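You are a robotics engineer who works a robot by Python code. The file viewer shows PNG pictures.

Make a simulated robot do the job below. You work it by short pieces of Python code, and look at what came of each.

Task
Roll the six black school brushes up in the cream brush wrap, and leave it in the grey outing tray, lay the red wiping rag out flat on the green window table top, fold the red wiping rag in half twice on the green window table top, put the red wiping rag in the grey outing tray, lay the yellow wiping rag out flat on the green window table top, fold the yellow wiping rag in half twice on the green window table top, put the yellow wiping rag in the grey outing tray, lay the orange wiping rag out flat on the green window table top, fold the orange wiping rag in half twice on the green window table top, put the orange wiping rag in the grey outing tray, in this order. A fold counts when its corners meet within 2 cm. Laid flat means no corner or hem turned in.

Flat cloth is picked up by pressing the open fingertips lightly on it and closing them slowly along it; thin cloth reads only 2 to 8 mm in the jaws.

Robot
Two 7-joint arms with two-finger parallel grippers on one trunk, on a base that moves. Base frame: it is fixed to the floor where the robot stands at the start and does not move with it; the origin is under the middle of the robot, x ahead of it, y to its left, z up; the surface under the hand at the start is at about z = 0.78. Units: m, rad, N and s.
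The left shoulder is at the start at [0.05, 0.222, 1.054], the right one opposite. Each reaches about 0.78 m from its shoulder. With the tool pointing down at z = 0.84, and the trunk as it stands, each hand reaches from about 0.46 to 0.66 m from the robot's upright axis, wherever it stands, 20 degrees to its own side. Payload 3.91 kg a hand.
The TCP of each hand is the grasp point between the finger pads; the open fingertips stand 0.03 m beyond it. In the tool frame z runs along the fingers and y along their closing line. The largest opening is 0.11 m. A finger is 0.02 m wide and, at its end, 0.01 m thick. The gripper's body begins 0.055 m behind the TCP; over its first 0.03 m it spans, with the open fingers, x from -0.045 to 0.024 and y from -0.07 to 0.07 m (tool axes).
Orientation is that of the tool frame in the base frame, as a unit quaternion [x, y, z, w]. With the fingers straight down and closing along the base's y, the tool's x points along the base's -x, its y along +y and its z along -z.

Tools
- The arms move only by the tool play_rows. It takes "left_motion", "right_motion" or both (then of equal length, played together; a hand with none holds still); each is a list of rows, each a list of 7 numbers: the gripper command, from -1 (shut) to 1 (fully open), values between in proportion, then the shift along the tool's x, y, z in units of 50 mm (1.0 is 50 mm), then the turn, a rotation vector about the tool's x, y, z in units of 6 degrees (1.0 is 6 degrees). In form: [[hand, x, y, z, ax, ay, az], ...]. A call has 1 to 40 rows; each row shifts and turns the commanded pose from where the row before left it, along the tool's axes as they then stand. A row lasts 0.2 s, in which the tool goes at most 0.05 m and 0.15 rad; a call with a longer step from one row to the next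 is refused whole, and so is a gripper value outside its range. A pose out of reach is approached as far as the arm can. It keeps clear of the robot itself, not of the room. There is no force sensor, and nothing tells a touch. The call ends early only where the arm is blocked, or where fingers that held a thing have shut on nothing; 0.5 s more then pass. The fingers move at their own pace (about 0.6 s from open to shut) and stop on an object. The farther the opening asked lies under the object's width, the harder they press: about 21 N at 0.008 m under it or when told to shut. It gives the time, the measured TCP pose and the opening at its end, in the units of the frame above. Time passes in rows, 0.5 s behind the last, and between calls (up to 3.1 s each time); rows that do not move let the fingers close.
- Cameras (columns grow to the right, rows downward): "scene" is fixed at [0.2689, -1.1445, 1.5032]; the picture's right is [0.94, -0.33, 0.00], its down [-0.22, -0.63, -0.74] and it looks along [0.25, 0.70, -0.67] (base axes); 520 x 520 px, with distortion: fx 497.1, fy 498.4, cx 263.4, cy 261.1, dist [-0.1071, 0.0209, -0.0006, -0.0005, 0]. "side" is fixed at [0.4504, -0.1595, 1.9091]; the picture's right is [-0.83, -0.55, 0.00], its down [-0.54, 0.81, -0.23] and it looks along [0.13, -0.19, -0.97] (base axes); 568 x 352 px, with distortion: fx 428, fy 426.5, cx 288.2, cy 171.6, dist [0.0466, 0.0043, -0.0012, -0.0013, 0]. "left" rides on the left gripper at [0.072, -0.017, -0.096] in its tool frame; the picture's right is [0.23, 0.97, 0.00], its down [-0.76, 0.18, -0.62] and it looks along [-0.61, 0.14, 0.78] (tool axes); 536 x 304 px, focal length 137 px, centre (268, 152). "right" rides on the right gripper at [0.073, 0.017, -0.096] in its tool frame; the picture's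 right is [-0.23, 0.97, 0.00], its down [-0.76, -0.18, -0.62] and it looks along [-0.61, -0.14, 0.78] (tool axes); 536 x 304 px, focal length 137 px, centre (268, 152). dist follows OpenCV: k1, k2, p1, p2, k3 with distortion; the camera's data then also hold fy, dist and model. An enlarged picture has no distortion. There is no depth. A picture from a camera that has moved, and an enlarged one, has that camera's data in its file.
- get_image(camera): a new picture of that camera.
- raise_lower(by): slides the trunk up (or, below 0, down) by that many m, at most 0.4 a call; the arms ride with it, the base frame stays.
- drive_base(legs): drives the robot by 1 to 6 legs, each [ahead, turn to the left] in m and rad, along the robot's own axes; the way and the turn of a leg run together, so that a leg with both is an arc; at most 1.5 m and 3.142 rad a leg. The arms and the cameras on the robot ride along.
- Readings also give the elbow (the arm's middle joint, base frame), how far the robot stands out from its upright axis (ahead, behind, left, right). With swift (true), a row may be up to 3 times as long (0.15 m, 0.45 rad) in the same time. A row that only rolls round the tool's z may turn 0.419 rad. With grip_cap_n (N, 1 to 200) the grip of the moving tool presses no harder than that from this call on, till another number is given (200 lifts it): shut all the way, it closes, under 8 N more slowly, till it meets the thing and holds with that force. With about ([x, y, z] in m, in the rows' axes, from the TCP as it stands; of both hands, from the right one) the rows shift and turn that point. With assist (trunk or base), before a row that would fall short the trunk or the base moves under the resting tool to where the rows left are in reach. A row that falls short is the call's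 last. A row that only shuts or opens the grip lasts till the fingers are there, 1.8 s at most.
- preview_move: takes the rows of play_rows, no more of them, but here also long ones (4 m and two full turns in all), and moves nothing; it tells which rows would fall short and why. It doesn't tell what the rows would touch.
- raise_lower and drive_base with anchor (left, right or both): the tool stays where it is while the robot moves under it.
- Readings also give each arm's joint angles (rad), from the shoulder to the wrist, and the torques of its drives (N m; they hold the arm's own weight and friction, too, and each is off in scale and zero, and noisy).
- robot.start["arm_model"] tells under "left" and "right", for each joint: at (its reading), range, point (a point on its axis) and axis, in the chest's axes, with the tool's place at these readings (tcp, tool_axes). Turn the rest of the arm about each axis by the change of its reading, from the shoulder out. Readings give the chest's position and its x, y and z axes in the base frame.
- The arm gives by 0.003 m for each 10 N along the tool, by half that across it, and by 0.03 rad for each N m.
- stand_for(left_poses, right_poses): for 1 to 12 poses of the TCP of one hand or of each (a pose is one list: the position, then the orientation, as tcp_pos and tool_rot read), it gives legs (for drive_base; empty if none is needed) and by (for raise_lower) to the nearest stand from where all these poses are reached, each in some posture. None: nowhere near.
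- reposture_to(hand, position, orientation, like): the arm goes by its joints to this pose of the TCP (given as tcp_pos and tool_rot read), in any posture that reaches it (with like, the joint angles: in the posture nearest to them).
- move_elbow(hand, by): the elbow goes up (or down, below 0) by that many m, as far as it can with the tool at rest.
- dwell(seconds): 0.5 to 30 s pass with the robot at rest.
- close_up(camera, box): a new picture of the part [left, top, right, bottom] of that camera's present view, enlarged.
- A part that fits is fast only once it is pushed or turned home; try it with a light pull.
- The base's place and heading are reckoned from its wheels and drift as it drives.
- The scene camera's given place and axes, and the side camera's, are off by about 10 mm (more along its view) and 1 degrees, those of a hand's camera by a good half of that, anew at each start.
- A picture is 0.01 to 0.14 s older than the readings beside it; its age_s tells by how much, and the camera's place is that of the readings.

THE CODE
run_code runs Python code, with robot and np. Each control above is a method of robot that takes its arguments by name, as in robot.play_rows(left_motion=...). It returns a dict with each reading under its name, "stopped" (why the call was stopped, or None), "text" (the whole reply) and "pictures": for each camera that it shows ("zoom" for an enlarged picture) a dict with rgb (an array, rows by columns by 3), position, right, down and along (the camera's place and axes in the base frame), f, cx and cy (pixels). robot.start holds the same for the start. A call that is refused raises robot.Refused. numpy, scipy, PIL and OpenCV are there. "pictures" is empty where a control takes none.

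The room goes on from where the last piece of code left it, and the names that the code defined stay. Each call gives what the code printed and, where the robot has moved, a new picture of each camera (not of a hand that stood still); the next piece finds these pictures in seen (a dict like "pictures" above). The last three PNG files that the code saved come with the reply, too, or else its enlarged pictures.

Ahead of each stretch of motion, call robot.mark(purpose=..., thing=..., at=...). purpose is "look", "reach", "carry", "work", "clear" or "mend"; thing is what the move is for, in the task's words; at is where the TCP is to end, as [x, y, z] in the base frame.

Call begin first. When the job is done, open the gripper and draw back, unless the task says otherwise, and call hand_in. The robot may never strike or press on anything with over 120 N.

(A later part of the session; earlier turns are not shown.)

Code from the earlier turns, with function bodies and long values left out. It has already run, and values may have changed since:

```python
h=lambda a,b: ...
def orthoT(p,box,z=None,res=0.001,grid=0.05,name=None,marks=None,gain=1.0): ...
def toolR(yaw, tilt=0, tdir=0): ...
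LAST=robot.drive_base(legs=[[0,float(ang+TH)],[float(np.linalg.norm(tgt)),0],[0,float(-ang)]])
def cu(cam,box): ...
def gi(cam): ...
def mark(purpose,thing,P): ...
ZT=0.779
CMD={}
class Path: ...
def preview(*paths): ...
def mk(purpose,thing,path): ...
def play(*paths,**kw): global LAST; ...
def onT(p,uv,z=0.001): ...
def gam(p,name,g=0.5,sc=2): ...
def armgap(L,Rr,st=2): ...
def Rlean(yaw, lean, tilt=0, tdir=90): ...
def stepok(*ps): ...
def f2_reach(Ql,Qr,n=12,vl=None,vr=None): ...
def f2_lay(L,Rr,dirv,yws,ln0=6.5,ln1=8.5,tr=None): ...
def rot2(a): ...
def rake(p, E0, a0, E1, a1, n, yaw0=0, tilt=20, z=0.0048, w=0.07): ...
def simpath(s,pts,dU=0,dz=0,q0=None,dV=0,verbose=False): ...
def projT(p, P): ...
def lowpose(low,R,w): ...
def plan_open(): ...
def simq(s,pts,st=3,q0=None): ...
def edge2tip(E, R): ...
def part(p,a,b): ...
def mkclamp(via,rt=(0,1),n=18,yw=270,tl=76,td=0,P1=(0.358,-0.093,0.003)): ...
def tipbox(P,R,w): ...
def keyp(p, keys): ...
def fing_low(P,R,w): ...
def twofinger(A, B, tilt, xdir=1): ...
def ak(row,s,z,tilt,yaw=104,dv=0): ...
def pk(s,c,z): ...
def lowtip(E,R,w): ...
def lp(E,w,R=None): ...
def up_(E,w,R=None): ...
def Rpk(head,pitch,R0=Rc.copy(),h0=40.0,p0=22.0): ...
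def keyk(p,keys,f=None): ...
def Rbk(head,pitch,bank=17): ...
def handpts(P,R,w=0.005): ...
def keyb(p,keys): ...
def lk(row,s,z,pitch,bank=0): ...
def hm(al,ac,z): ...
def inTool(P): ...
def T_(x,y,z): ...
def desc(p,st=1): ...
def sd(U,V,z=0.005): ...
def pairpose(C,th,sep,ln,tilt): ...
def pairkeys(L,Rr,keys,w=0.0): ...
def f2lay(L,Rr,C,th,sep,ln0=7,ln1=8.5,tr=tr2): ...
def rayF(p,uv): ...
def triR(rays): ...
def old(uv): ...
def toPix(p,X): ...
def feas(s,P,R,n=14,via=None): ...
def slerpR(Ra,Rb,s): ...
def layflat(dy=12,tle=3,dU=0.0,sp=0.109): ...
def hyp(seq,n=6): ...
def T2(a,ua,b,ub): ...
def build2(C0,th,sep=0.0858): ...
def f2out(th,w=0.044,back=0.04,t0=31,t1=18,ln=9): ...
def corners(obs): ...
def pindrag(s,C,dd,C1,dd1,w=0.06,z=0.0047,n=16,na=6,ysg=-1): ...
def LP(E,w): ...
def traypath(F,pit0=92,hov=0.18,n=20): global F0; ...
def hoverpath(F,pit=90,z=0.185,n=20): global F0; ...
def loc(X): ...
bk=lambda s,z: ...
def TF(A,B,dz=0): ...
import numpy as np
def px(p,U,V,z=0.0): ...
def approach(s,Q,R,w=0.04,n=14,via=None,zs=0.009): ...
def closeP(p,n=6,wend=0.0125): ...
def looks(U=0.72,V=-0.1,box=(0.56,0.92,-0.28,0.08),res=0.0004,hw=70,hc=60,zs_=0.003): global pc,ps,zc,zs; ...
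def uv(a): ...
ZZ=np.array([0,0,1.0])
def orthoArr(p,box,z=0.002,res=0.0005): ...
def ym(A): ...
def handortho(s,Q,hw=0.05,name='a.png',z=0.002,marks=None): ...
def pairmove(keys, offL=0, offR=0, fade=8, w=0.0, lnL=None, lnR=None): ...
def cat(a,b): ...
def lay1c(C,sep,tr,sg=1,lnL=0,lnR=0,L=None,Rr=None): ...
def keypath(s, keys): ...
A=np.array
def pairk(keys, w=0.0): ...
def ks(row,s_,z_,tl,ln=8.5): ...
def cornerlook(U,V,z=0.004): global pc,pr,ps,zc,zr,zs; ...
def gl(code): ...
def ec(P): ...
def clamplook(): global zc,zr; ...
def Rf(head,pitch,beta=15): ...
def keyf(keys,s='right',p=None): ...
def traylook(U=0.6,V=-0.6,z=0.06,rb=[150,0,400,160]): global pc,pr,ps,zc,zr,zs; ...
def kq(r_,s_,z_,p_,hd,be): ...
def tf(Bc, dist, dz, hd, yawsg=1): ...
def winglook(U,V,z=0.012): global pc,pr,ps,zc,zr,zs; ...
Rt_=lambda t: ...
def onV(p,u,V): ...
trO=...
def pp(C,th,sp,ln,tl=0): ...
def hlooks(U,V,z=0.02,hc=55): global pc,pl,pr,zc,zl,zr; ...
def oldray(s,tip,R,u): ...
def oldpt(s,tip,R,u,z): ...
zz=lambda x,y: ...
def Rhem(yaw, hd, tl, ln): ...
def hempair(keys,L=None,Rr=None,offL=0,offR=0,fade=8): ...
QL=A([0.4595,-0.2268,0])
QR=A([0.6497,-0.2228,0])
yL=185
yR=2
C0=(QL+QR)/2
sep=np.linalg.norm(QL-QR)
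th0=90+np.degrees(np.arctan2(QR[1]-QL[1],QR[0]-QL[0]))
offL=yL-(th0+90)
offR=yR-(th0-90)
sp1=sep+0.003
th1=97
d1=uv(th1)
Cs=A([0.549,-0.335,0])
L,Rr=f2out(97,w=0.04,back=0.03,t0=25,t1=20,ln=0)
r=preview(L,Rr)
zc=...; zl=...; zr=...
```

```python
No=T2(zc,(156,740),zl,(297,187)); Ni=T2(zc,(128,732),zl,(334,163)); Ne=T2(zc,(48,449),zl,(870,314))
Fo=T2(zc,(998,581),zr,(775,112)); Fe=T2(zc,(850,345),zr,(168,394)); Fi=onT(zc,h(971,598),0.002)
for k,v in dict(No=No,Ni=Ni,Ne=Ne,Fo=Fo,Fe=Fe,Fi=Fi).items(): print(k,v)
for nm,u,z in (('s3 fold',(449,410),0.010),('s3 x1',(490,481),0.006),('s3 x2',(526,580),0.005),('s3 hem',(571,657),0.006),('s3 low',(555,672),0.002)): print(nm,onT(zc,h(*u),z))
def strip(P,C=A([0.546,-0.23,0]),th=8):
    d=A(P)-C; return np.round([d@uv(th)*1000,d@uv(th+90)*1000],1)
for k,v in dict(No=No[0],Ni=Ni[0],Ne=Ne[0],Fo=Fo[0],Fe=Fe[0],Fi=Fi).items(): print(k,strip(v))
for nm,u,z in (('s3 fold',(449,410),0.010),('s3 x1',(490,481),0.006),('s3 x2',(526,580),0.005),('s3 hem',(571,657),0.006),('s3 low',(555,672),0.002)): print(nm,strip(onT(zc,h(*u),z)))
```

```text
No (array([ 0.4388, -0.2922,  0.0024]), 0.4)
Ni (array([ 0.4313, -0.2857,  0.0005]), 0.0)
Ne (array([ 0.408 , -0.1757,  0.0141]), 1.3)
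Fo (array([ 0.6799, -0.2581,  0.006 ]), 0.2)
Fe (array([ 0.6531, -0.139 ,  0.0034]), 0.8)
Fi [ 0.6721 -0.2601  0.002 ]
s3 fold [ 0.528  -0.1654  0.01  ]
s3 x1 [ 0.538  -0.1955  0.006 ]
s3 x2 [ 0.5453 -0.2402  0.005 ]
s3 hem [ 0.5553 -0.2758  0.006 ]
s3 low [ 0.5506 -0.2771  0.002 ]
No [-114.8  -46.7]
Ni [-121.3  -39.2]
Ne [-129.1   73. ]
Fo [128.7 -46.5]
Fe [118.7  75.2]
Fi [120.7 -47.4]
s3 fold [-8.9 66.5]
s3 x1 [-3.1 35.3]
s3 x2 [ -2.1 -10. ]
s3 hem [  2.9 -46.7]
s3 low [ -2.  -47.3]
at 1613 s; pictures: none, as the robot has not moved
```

```python
Cs0=A([0.546,-0.23,0]); C2=Cs0+uv(8)*0.0015+uv(98)*0.0145; th2=10; print(C2)
k1=pp([0.537,-0.175,0.06],76,0.19,0); k2=pp([0.542,-0.205,0.055],37,0.15,3); k3=pp(C2+[0,0,0.022],th2,0.085,6)
L=keypath('left',[(4,k1[0],k1[1],0.044),(10,k2[0],k2[1],0.054),(16,k3[0],k3[1],0.054)])
Rr=keypath('right',[(4,k1[2],k1[3],0.044),(10,k2[2],k2[3],0.054),(16,k3[2],k3[3],0.054)])
ok=stepok(L,Rr); armgap(L,Rr); r=preview(L,Rr)
if ok and 'short' not in r['text']:
    mk('reach','orange wiping rag',Rr); play(L,Rr)
    QL=CMD['left'][0]*[1,1,0]; QR=CMD['right'][0]*[1,1,0]
    zl=handortho('left',QL,0.05,'l.png',0.006,marks=[QL]); zr=handortho('right',QR,0.05,'r.png',0.005,marks=[QR])
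    print(QL,QR)
```

```text
[ 0.5455 -0.2154  0.    ]
max step 0.126 0.019
(0, 78, (0.25)) (2, 94, (0.18)) (4, 93, (0.2)) (6, 87, (0.15)) (8, 75, (0.14)) (10, 63, (0.14)) (12, 47, (0.14)) (14, 29, (0.13)) (16, 7, (0.11))
[ 1.93  0.35 -2.09  1.92  1.79 -1.    0.03] [ 1.84  0.45 -1.99  1.87 -1.38  1.12  2.72]
16 rows: every row is in reach
left tip [ 0.5376 -0.1745  0.0204] err mm [-0.5 -1.  -1.6] rot err [-0.  -0.2 -0. ] w 0.0539 q [ 1.92  0.35 -2.08  1.92  1.76 -1.01  0.04] tq [11.54, 1.14, 5.04, -0.85]
right tip [ 0.5531 -0.257   0.0202] err mm [ 0.2  0.3 -1.8] rot err [-0.1 -0.1 -0.1] w 0.0539 q [ 1.85  0.44 -2.02  1.87 -1.37  1.09  2.72] tq [12.8, 1.06, 5.84, -0.38]
[ 0.5381 -0.1736  0.    ] [ 0.5528 -0.2573  0.    ]
at 1617 s; pictures: scene, right, left, side, l.png, r.png
```

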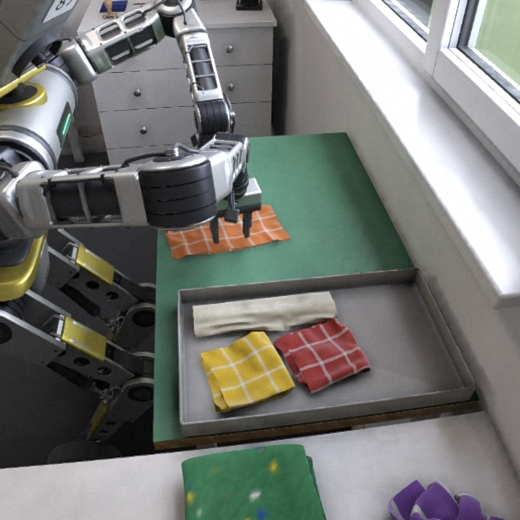

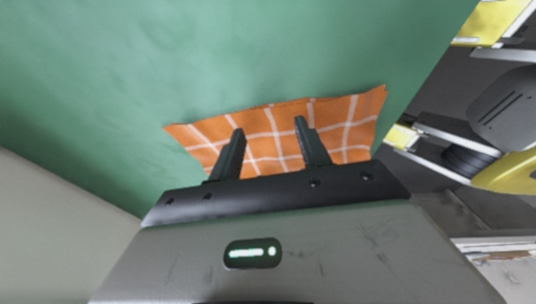

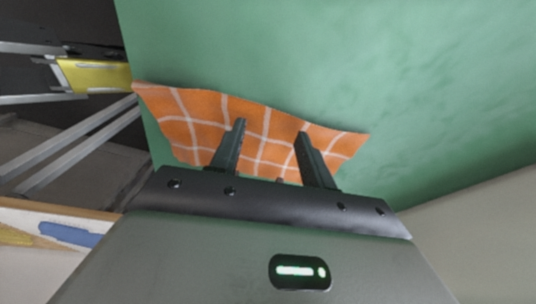

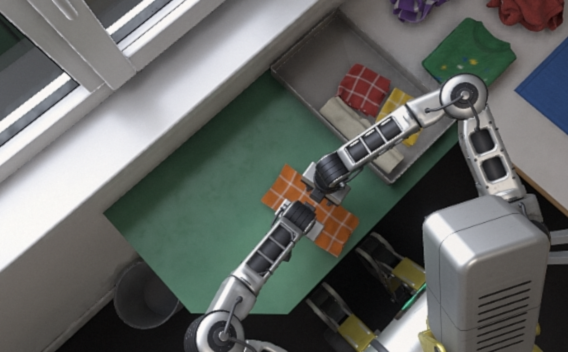

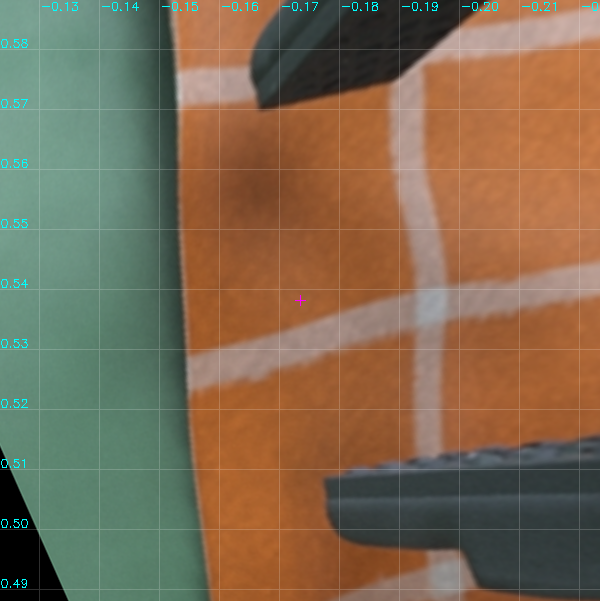

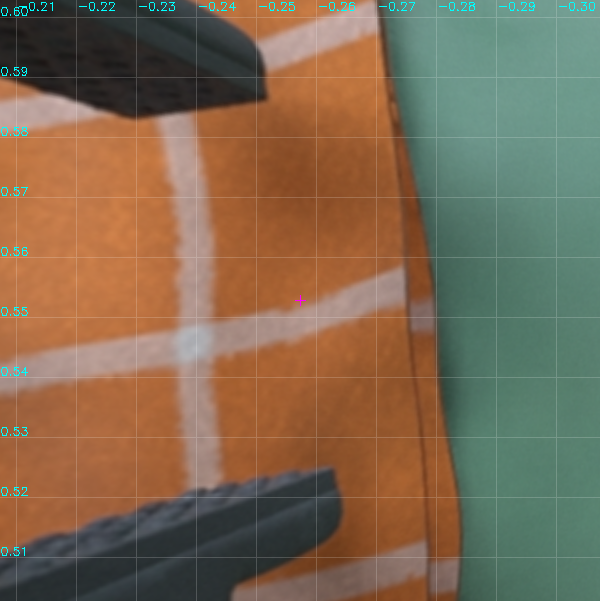

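```python
th2=10.5; Cc=A([0.5458,-0.2155,0]); a_,RL_,b_,RR_=pp(Cc,th2,0.085,6); print(a_,b_)
L=Path('left'); Rr=Path('right')
for p,Q,R,z0 in((L,a_,RL_,0.0016),(Rr,b_,RR_,0.0024)):
    p.add(Q+[0,0,0.014],R,0.054).add(Q+[0,0,0.007],R,0.054).add(Q+[0,0,z0],R,0.054).add(Q+[0,0,z0],R,0.054); closeP(p,n=9,wend=0.0135)
mark('reach','orange wiping rag',b_+[0,0,ZT+0.03]); play(L,Rr)
pl=gi('left'); zl=cu('left',[140,60,400,180]); gam(zl,'l.png',0.7,2)
pr=gi('right'); zr=cu('right',[150,60,390,180]); gam(zr,'r.png',0.7,2)
pc=gi('scene'); b=px(pc,0.555,-0.25,0.01); zc=cu('scene',[b[0]-60,b[1]-60,b[0]+60,b[1]+60]); gam(zc,'sc.png',0.7,2)
```

```text
[ 0.5381 -0.1737  0.    ] [ 0.5535 -0.2573  0.    ]
left tip [ 0.5384 -0.1756  0.0042] err mm [ 0.4 -1.9  2.6] rot err [-0.2 -0.3  0.2] w 0.0068 q [ 1.9   0.33 -2.11  1.91  1.74 -0.97  0.07] tq [8.01, 0.07, 2.49, -0.21]
right tip [ 0.5544 -0.2569  0.0045] err mm [0.8 0.4 2.1] rot err [ 0.1 -0.3  0.1] w 0.005 q [ 1.82  0.43 -2.04  1.85 -1.4   1.07  2.71] tq [10.0, 0.16, 3.33, -0.07]
at 1626 s; pictures: scene, right, left, side, l.png, r.png, sc.png
```

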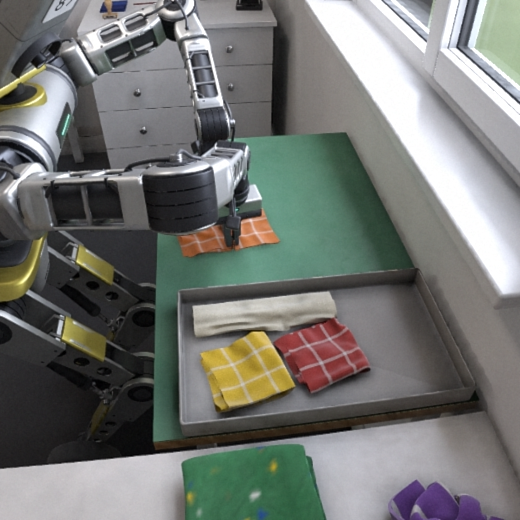

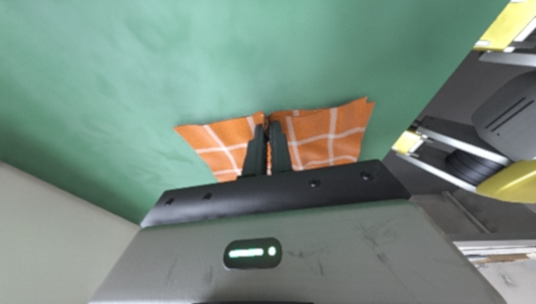

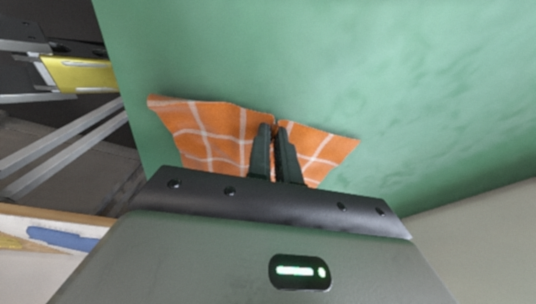

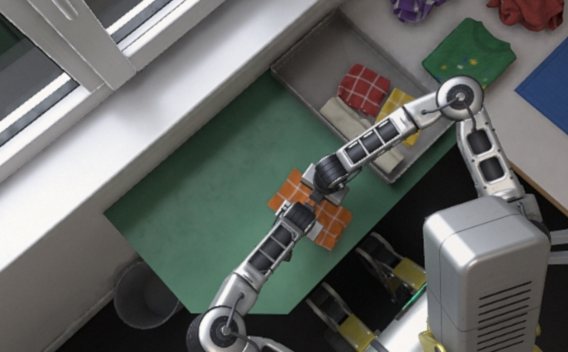

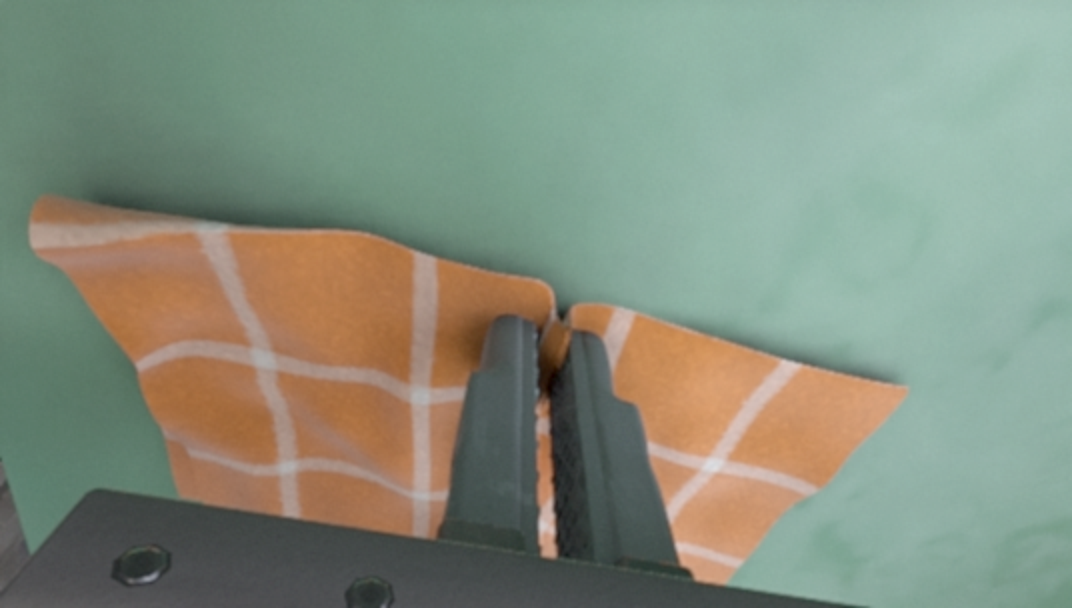

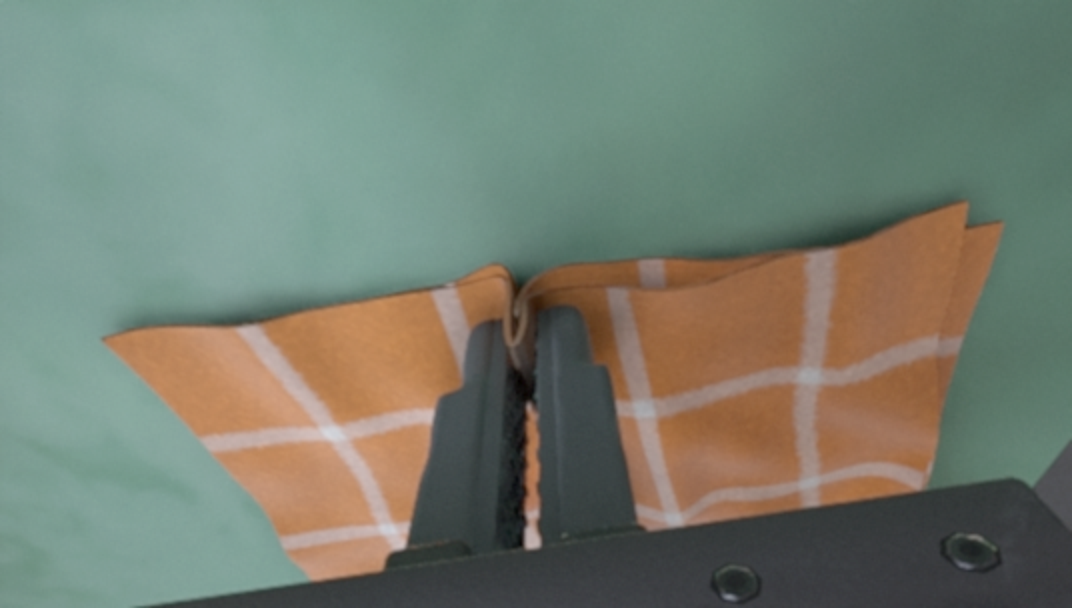

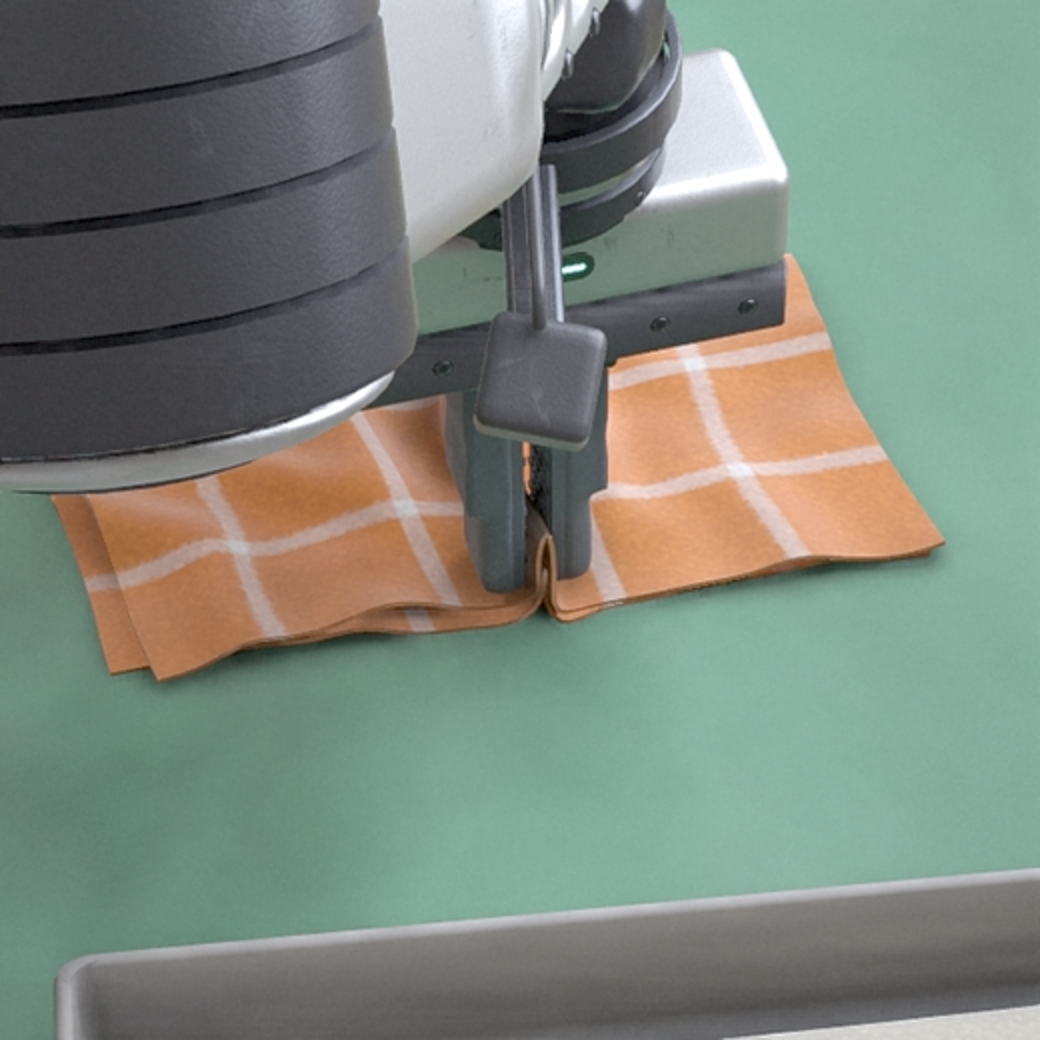

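```python
Cm=A([(0.5384+0.5544)/2,(-0.1756-0.2569)/2,0]); thm=np.degrees(np.arctan2(0.5544-0.5384,0.2569-0.1756)); print(thm)
pts=dict(No=T2(zc,(160,680),zr,(967,203))[0],Ni=T2(zc,(111,673),zr,(1003,223))[0],Fo=T2(zc,(944,543),zr,(103,338))[0],Fi=onT(zc,h(929,555),0.002),Fe=onT(zl,h(907,386),0.004),Ne=onT(zl,h(30,232),0.014),apex=T2(zc,(547,537),zr,(513,345))[0])
for k,v in pts.items(): print(k,v,strip(v,Cm,thm))
```

```text
11.133638324177065
No [ 0.4647 -0.2891  0.0038] [-94.2 -55.7]
Ni [ 0.4532 -0.2832  0.0017] [-104.4  -47.7]
Fo [ 0.6566 -0.2651  0.0048] [ 98.7 -69.2]
Fi [ 0.6528 -0.2661  0.002 ] [ 94.7 -69.4]
Fe [ 0.631 -0.142  0.004] [97.3 56.5]
Ne [ 0.4267 -0.1839  0.014 ] [-111.2   54.9]
apex [ 0.559  -0.2697  0.021 ] [  2.  -54.9]
at 1626 s; pictures: none, as the robot has not moved
```

```python
L,Rr=pairk([(0,Cc[0],Cc[1],0.002,th2,0.085,6,0),(4,Cc[0],Cc[1],0.03,th2,0.085,6,0),(12,Cc[0]-0.006,Cc[1]-0.004,0.14,th2,0.085,6,0)])
stepok(L,Rr); r=preview(L,Rr)
if 'short' not in r['text']:
    mk('work','orange wiping rag',Rr); play(L,Rr)
    pl=gi('left'); zl=cu('left',[225,65,325,135]); gam(zl,'l.png',0.7,2)
    pr=gi('right'); zr=cu('right',[230,70,310,130]); gam(zr,'r.png',0.6,2)
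    pc=gi('scene'); b=px(pc,0.545,-0.235,0.065); zc=cu('scene',[b[0]-40,b[1]-40,b[0]+40,b[1]+40]); gam(zc,'sc.png',0.6,2)
```

```text
max step 0 0.018
12 rows: every row is in reach
left tip [ 0.5317 -0.1786  0.1391] err mm [-0.4 -0.9 -0.9] rot err [ 0.  -0.   0.3] w 0.0037 q [ 2.13  0.4  -1.9   1.9   2.04 -1.23 -0.03] tq [9.98, 0.46, 4.7, -2.31]
right tip [ 0.5486 -0.2616  0.1389] err mm [ 1.  -0.3 -1.1] rot err [ 0.2 -0.1  0.1] w 0.0047 q [ 2.06  0.5  -1.87  1.86 -1.12  1.32  2.64] tq [11.64, 0.29, 5.82, -1.91]
at 1630 s; pictures: scene, right, left, side, l.png, r.png, sc.png
```

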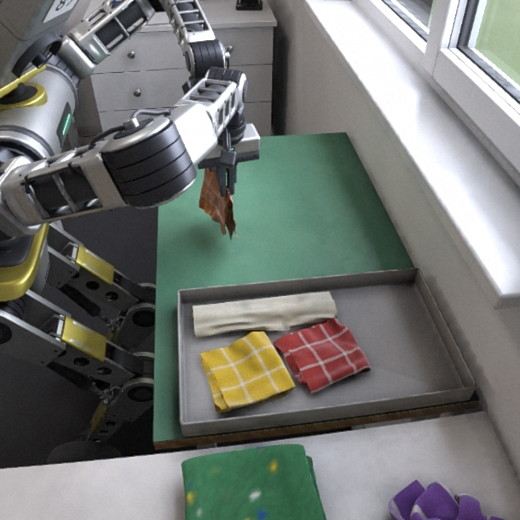

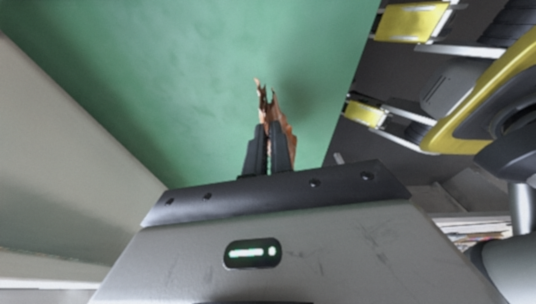

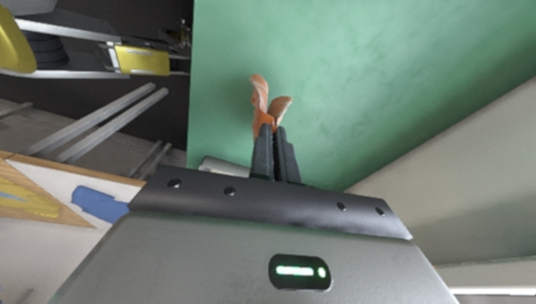

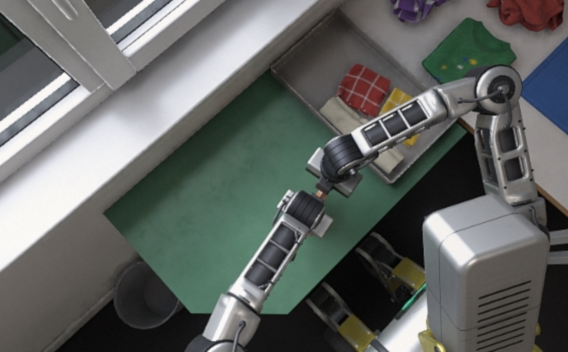

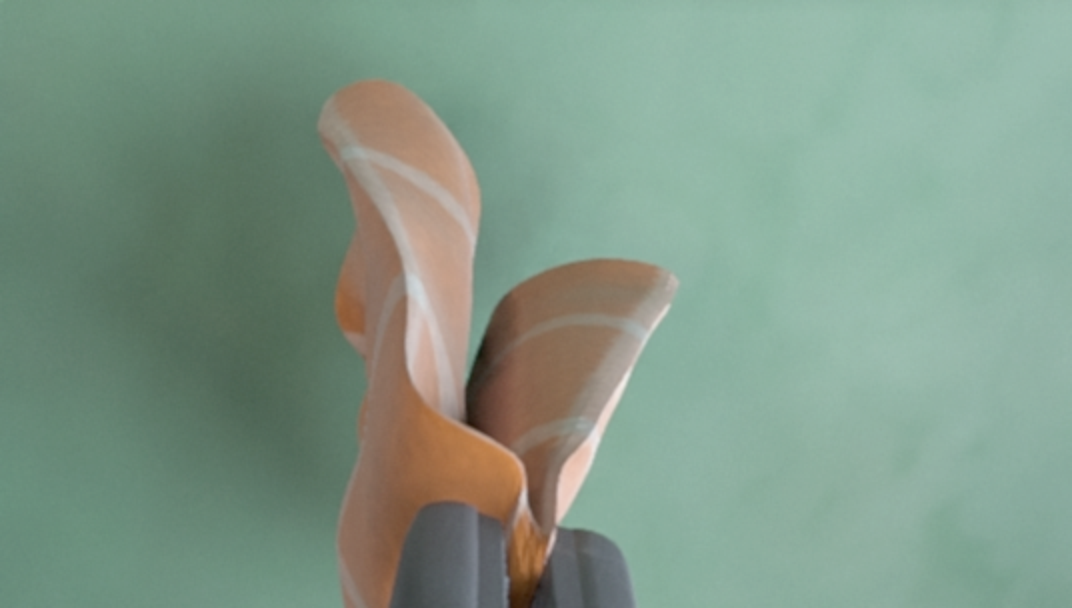

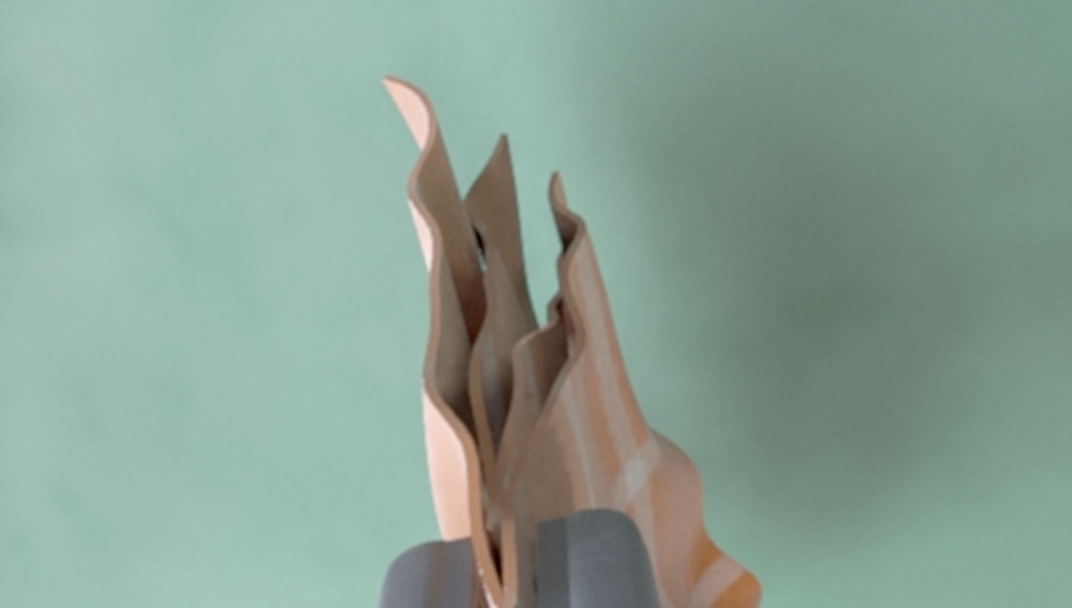

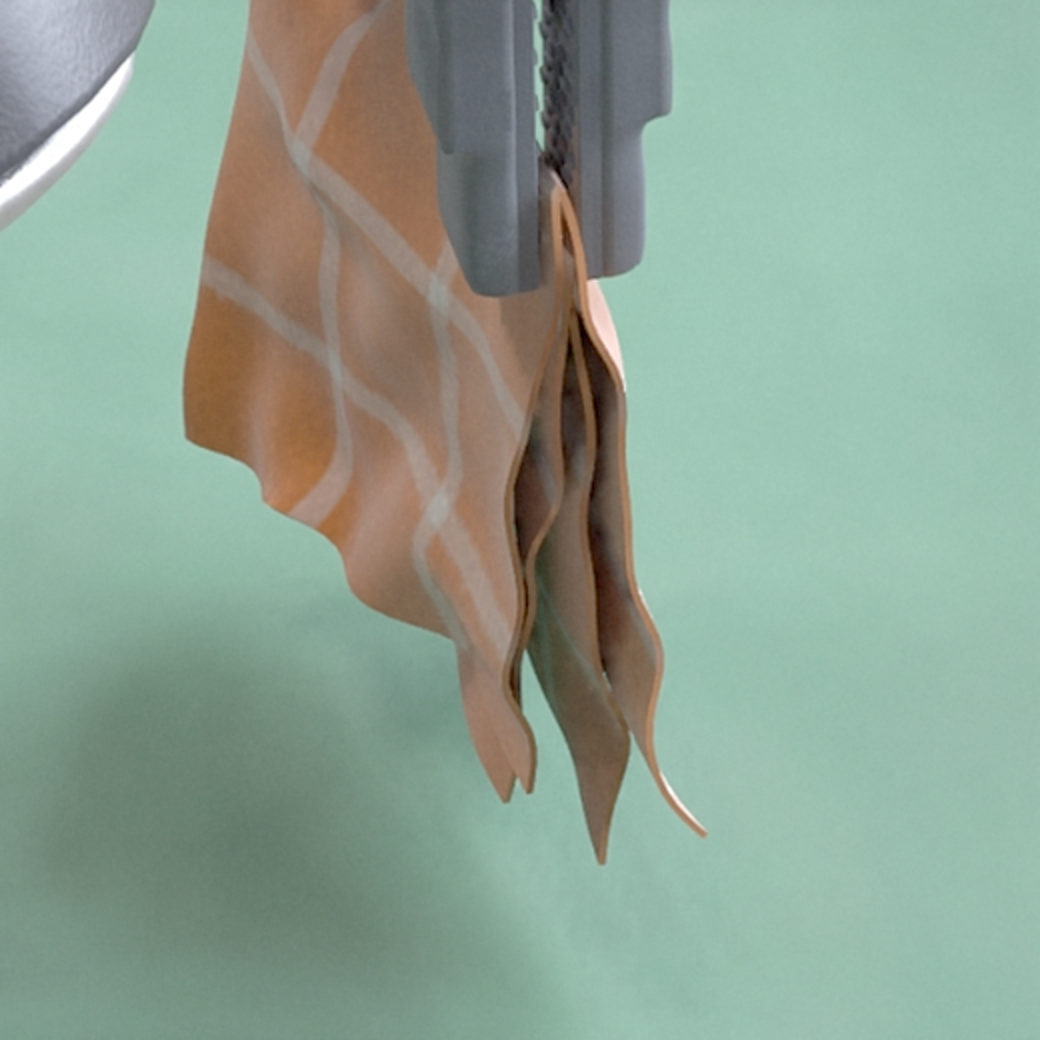

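```python
Cm=A([(0.5317+0.5486)/2,(-0.1786-0.2616)/2,0]); thm=np.degrees(np.arctan2(0.5486-0.5317,0.2616-0.1786)); print(thm)
pts=dict(Fo=T2(zc,(706,835),zr,(385,77)),Fi=T2(zc,(602,864),zr,(505,134)),No=T2(zc,(528,793),zr,(556,172)),Ne=T2(zc,(187,438),zl,(320,120)),apex=T2(zc,(560,187),zr,(503,600)))
for k,v in pts.items(): print(k,v,strip(v[0],Cm,thm), round(0.139-v[0][2],4))
o,d=rayF(zc,h(507,801))
for z in (0.034,0.03,0.026,0.022): P=o+d*(z-o[2])/d[2]; print(z,P.round(4),strip(P,Cm,thm),2*px(zr,*P))
```

```text
11.508921415265508
Fo (array([ 0.568 , -0.2869,  0.0417]), 1.1) [ 14. -71.] 0.0973
Fi (array([ 0.5517, -0.2733,  0.0257]), 1.8) [  0.7 -54.4] 0.1133
No (array([ 0.5424, -0.2723,  0.0407]), 0.1) [ -8.2 -51.6] 0.0983
Ne (array([ 0.4921, -0.17  ,  0.037 ]), 0.4) [-37.1  58.7] 0.102
apex (array([ 0.5517, -0.2771,  0.1587]), 0.4) [ -0.1 -58.2] -0.0197
0.034 [ 0.5393 -0.266   0.034 ] [-10.  -44.9] [574.3766 196.7042]
0.03 [ 0.5394 -0.2614  0.03  ] [ -8.9 -40.3] [572.6728 216.8996]
0.026 [ 0.5396 -0.2567  0.026 ] [ -7.9 -35.8] [571.0583 236.0368]
0.022 [ 0.5397 -0.2521  0.022 ] [ -6.8 -31.3] [569.5262 254.1967]
at 1630 s; pictures: none, as the robot has not moved
```

```python
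P0=(CMD['left'][0]+CMD['right'][0])/2; Ce=A([0.352,-0.305,0]); d=uv(18)
keys=[(0,P0[0],P0[1],0.14,th2,0.085,6,0),(7,0.45,-0.265,0.14,15,0.085,8,20),(14,Ce[0],Ce[1],0.122,18,0.085,9,40),(17,Ce[0],Ce[1],0.087,18,0.085,9,40)]
for i,(s_,z_,t_) in zip((20,23,26,29,32),((.028,.074,40),(.08,.06,38),(.135,.046,35),(.18,.025,32),(.20,.0135,31))):
    P=Ce+d*s_; keys.append((i,P[0],P[1],z_,18,0.085,9,t_))
L,Rr=pairk(keys); stepok(L,Rr); armgap(L,Rr,3); r=preview(L,Rr)
```

```text
max step 0.067 0.019
(0, 7, (0.23)) (3, 10, (0.23)) (6, 12, (0.22)) (9, 14, (0.21)) (12, 16, (0.19)) (15, 16, (0.17)) (18, 16, (0.16)) (21, 16, (0.15)) (24, 16, (0.14)) (27, 16, (0.13)) (30, 16, (0.11)) (32, 16, (0.1))
[ 1.66  0.35 -1.94  1.52  2.27 -1.2  -0.29] [ 1.66  0.29 -1.97  1.29 -0.93  1.59  2.18]
32 rows: every row is in reach
at 1630 s; pictures: scene, side
```

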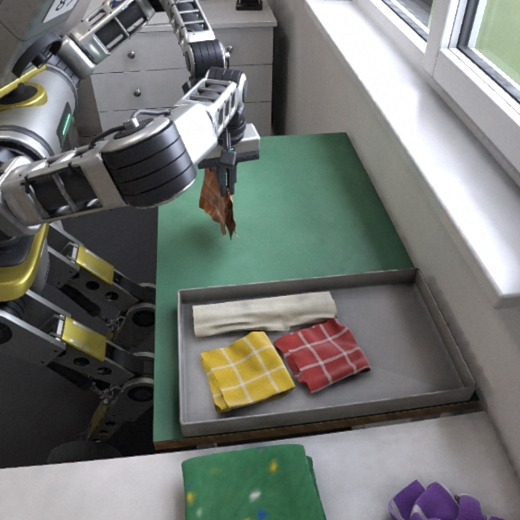

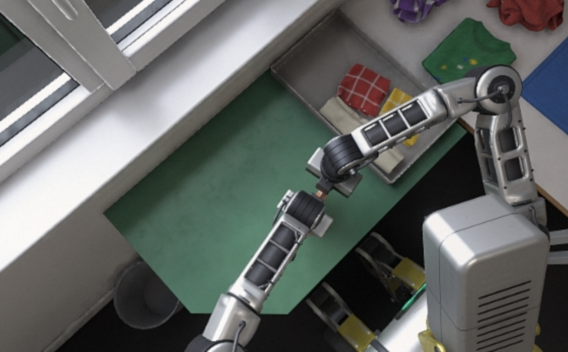

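```python
mk('work','orange wiping rag',Rr); play(L,Rr)
ps=gi('side'); a=px(ps,0.49,-0.26,0.0); zs=cu('side',[a[0]-50,a[1]-32,a[0]+50,a[1]+32]); orthoT(zs,(0.40,0.58,-0.35,-0.17),z=ZT+0.006,res=0.0002,grid=0.02,name='o1.png',gain=1.3)
pl=gi('left'); zl=cu('left',[160,50,300,140]); gam(zl,'l.png',0.7,2)
pr=gi('right'); zr=cu('right',[240,45,380,135]); gam(zr,'r.png',0.7,2)
```

```text
left tip [ 0.5288 -0.204   0.012 ] err mm [-0.2 -1.3 -1.5] rot err [-0.1 -0.1 -0. ] w 0.0034 q [ 1.65  0.35 -1.93  1.52  2.26 -1.2  -0.29] tq [11.85, -0.16, 5.3, -0.49]
right tip [ 0.556  -0.2846  0.0117] err mm [ 0.6 -1.  -1.8] rot err [-0.2  0.2  0.2] w 0.0047 q [ 1.65  0.28 -1.98  1.28 -0.94  1.59  2.17] tq [15.19, 0.67, 4.99, -0.28]
at 1636 s; pictures: scene, right, left, side, o1.png, l.png, r.png
```

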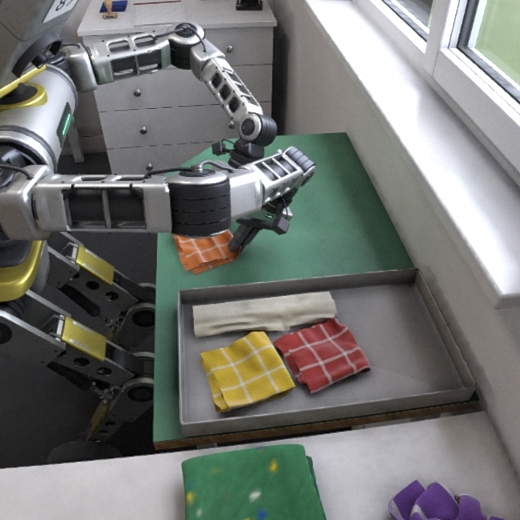

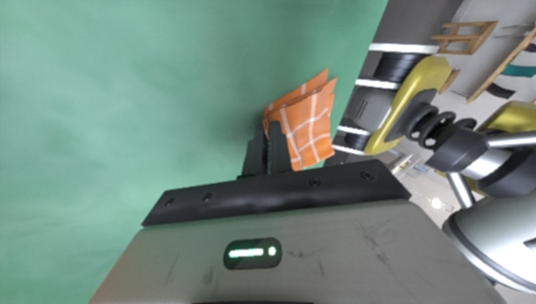

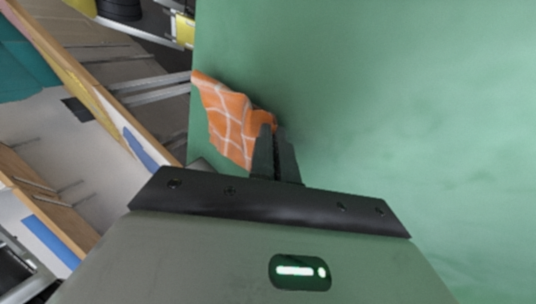

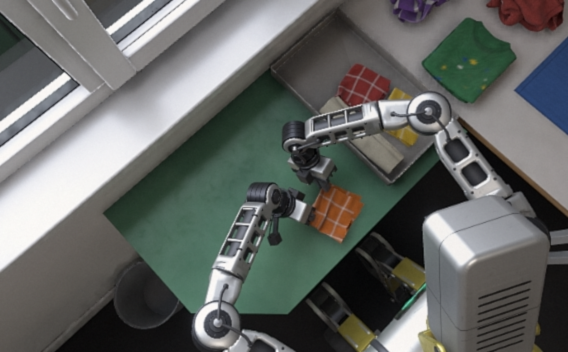

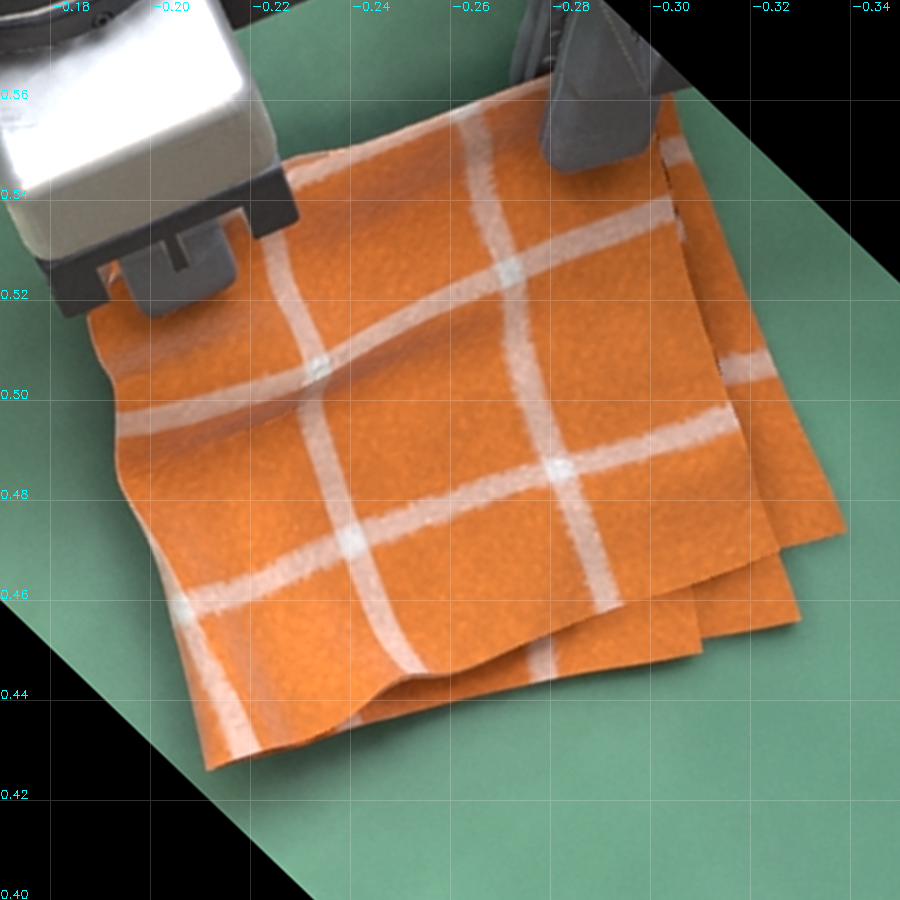

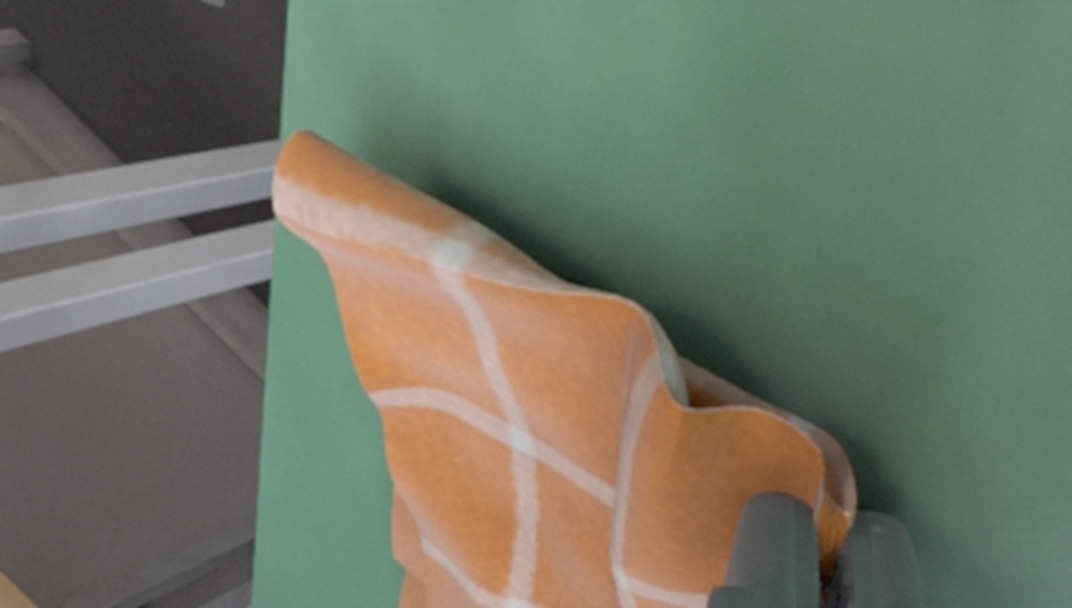

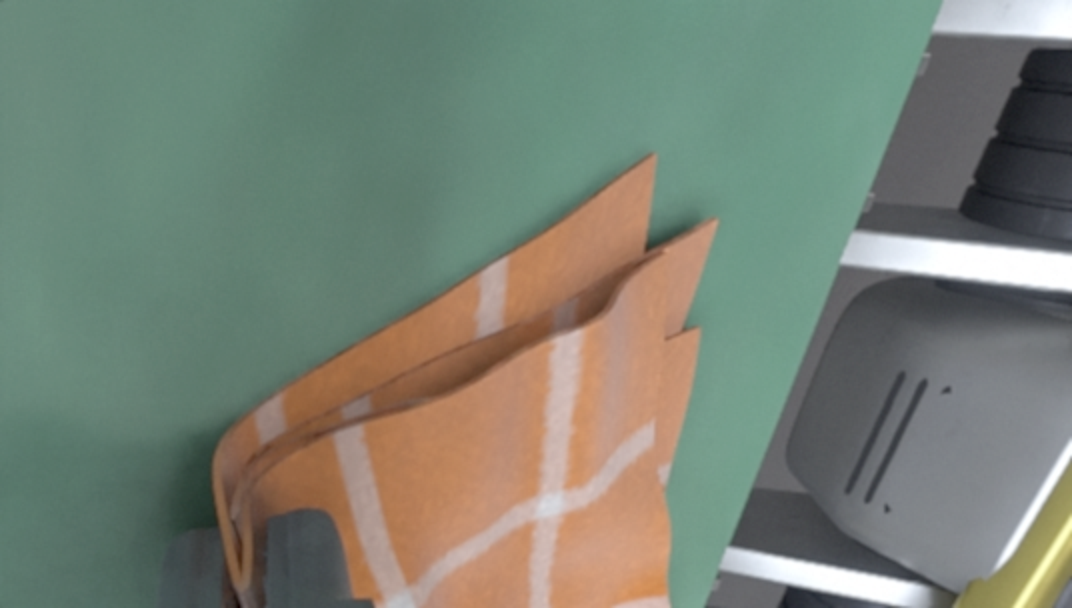

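```python
L=f2out(18)[0]
P,R,w=L.end; CMDl=CMD['left']
CMD['left']=(P,R,w); L2=keypath('left',[(4,A([0.565,-0.12,0.08]),Rlean(112,5,10,198),0.03),(10,A([0.50,0.05,0.12]),toolR(125,8,-60),0.02)]); CMD['left']=CMDl
L.pts+=L2.pts[1:]
P0,R0,_=CMD['right']
Rr=Path('right'); Rr.wait(13)
R2=keypath('right',[(5,A([0.563,-0.27,0.075]),Rlean(-72,5,12,198),0.0),(12,A([0.575,-0.21,0.20]),toolR(-75,5,90),0.0),(18,A([0.575,-0.13,0.275]),toolR(-78,10,90),0.0)])
Rr.pts+=R2.pts[1:]
stepok(L,Rr); armgap(L,Rr,2); r=preview(L,Rr); print(len(L.pts),len(Rr.pts))
```

```text
max step 0.068 0.039
(0, 16, (0.08)) (2, 17, (0.09)) (4, 16, (0.09)) (6, 22, (0.11)) (8, 21, (0.12)) (10, 36, (0.14)) (12, 69, (0.16)) (14, 108, (0.18)) (16, 154, (0.19)) (18, 210, (0.21)) (20, 235, (0.21)) (22, 220, (0.21)) (24, 207, (0.24)) (26, 192, (0.26)) (28, 179, (0.26)) (30, 161, (0.34)) (31, 150, (0.35))
[ 2.33  1.24 -2.17  2.24  1.85 -1.4  -0.04] [ 2.18  0.06 -1.68  1.24 -0.91  1.54  2.55]
31 rows: every row is in reach
32 32
at 1636 s; pictures: scene, side
```

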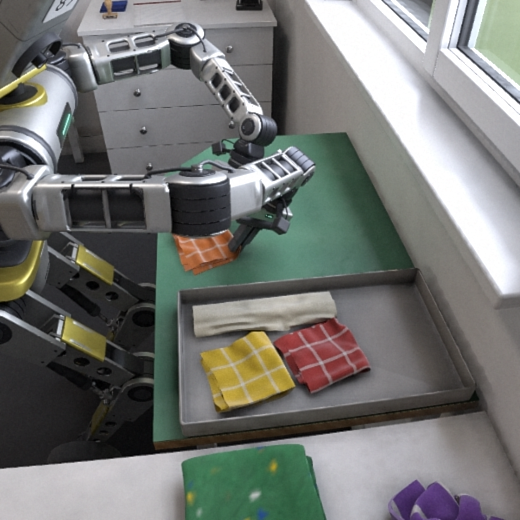

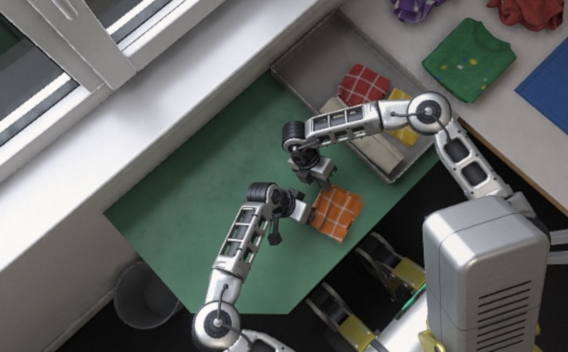

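```python
mk('mend','orange wiping rag',Rr); play(L,Rr)
pc=gi('scene'); b=px(pc,0.57,-0.13,0.15); zc=cu('scene',[b[0]-80,b[1]-80,b[0]+80,b[1]+80]); gam(zc,'sc.png',0.7,2)
pr=gi('right'); zr=cu('right',[200,50,340,150]); gam(zr,'r.png',0.7,2)
```

```text
left tip [0.4989 0.0491 0.1187] err mm [-1.1 -0.9 -1.3] rot err [-0.1  0.1  0. ] w 0.0217 q [ 2.3   1.25 -2.13  2.24  1.84 -1.41 -0.03] tq [6.31, -3.94, 4.81, -1.52]
right tip [ 0.5753 -0.1298  0.2736] err mm [ 0.3  0.2 -1.4] rot err [-0.  -0.1  0.1] w 0.0047 q [ 2.17  0.06 -1.67  1.25 -0.93  1.54  2.56] tq [12.74, 3.44, 5.39, -2.12]
at 1644 s; pictures: scene, right, left, side, sc.png, r.png
```

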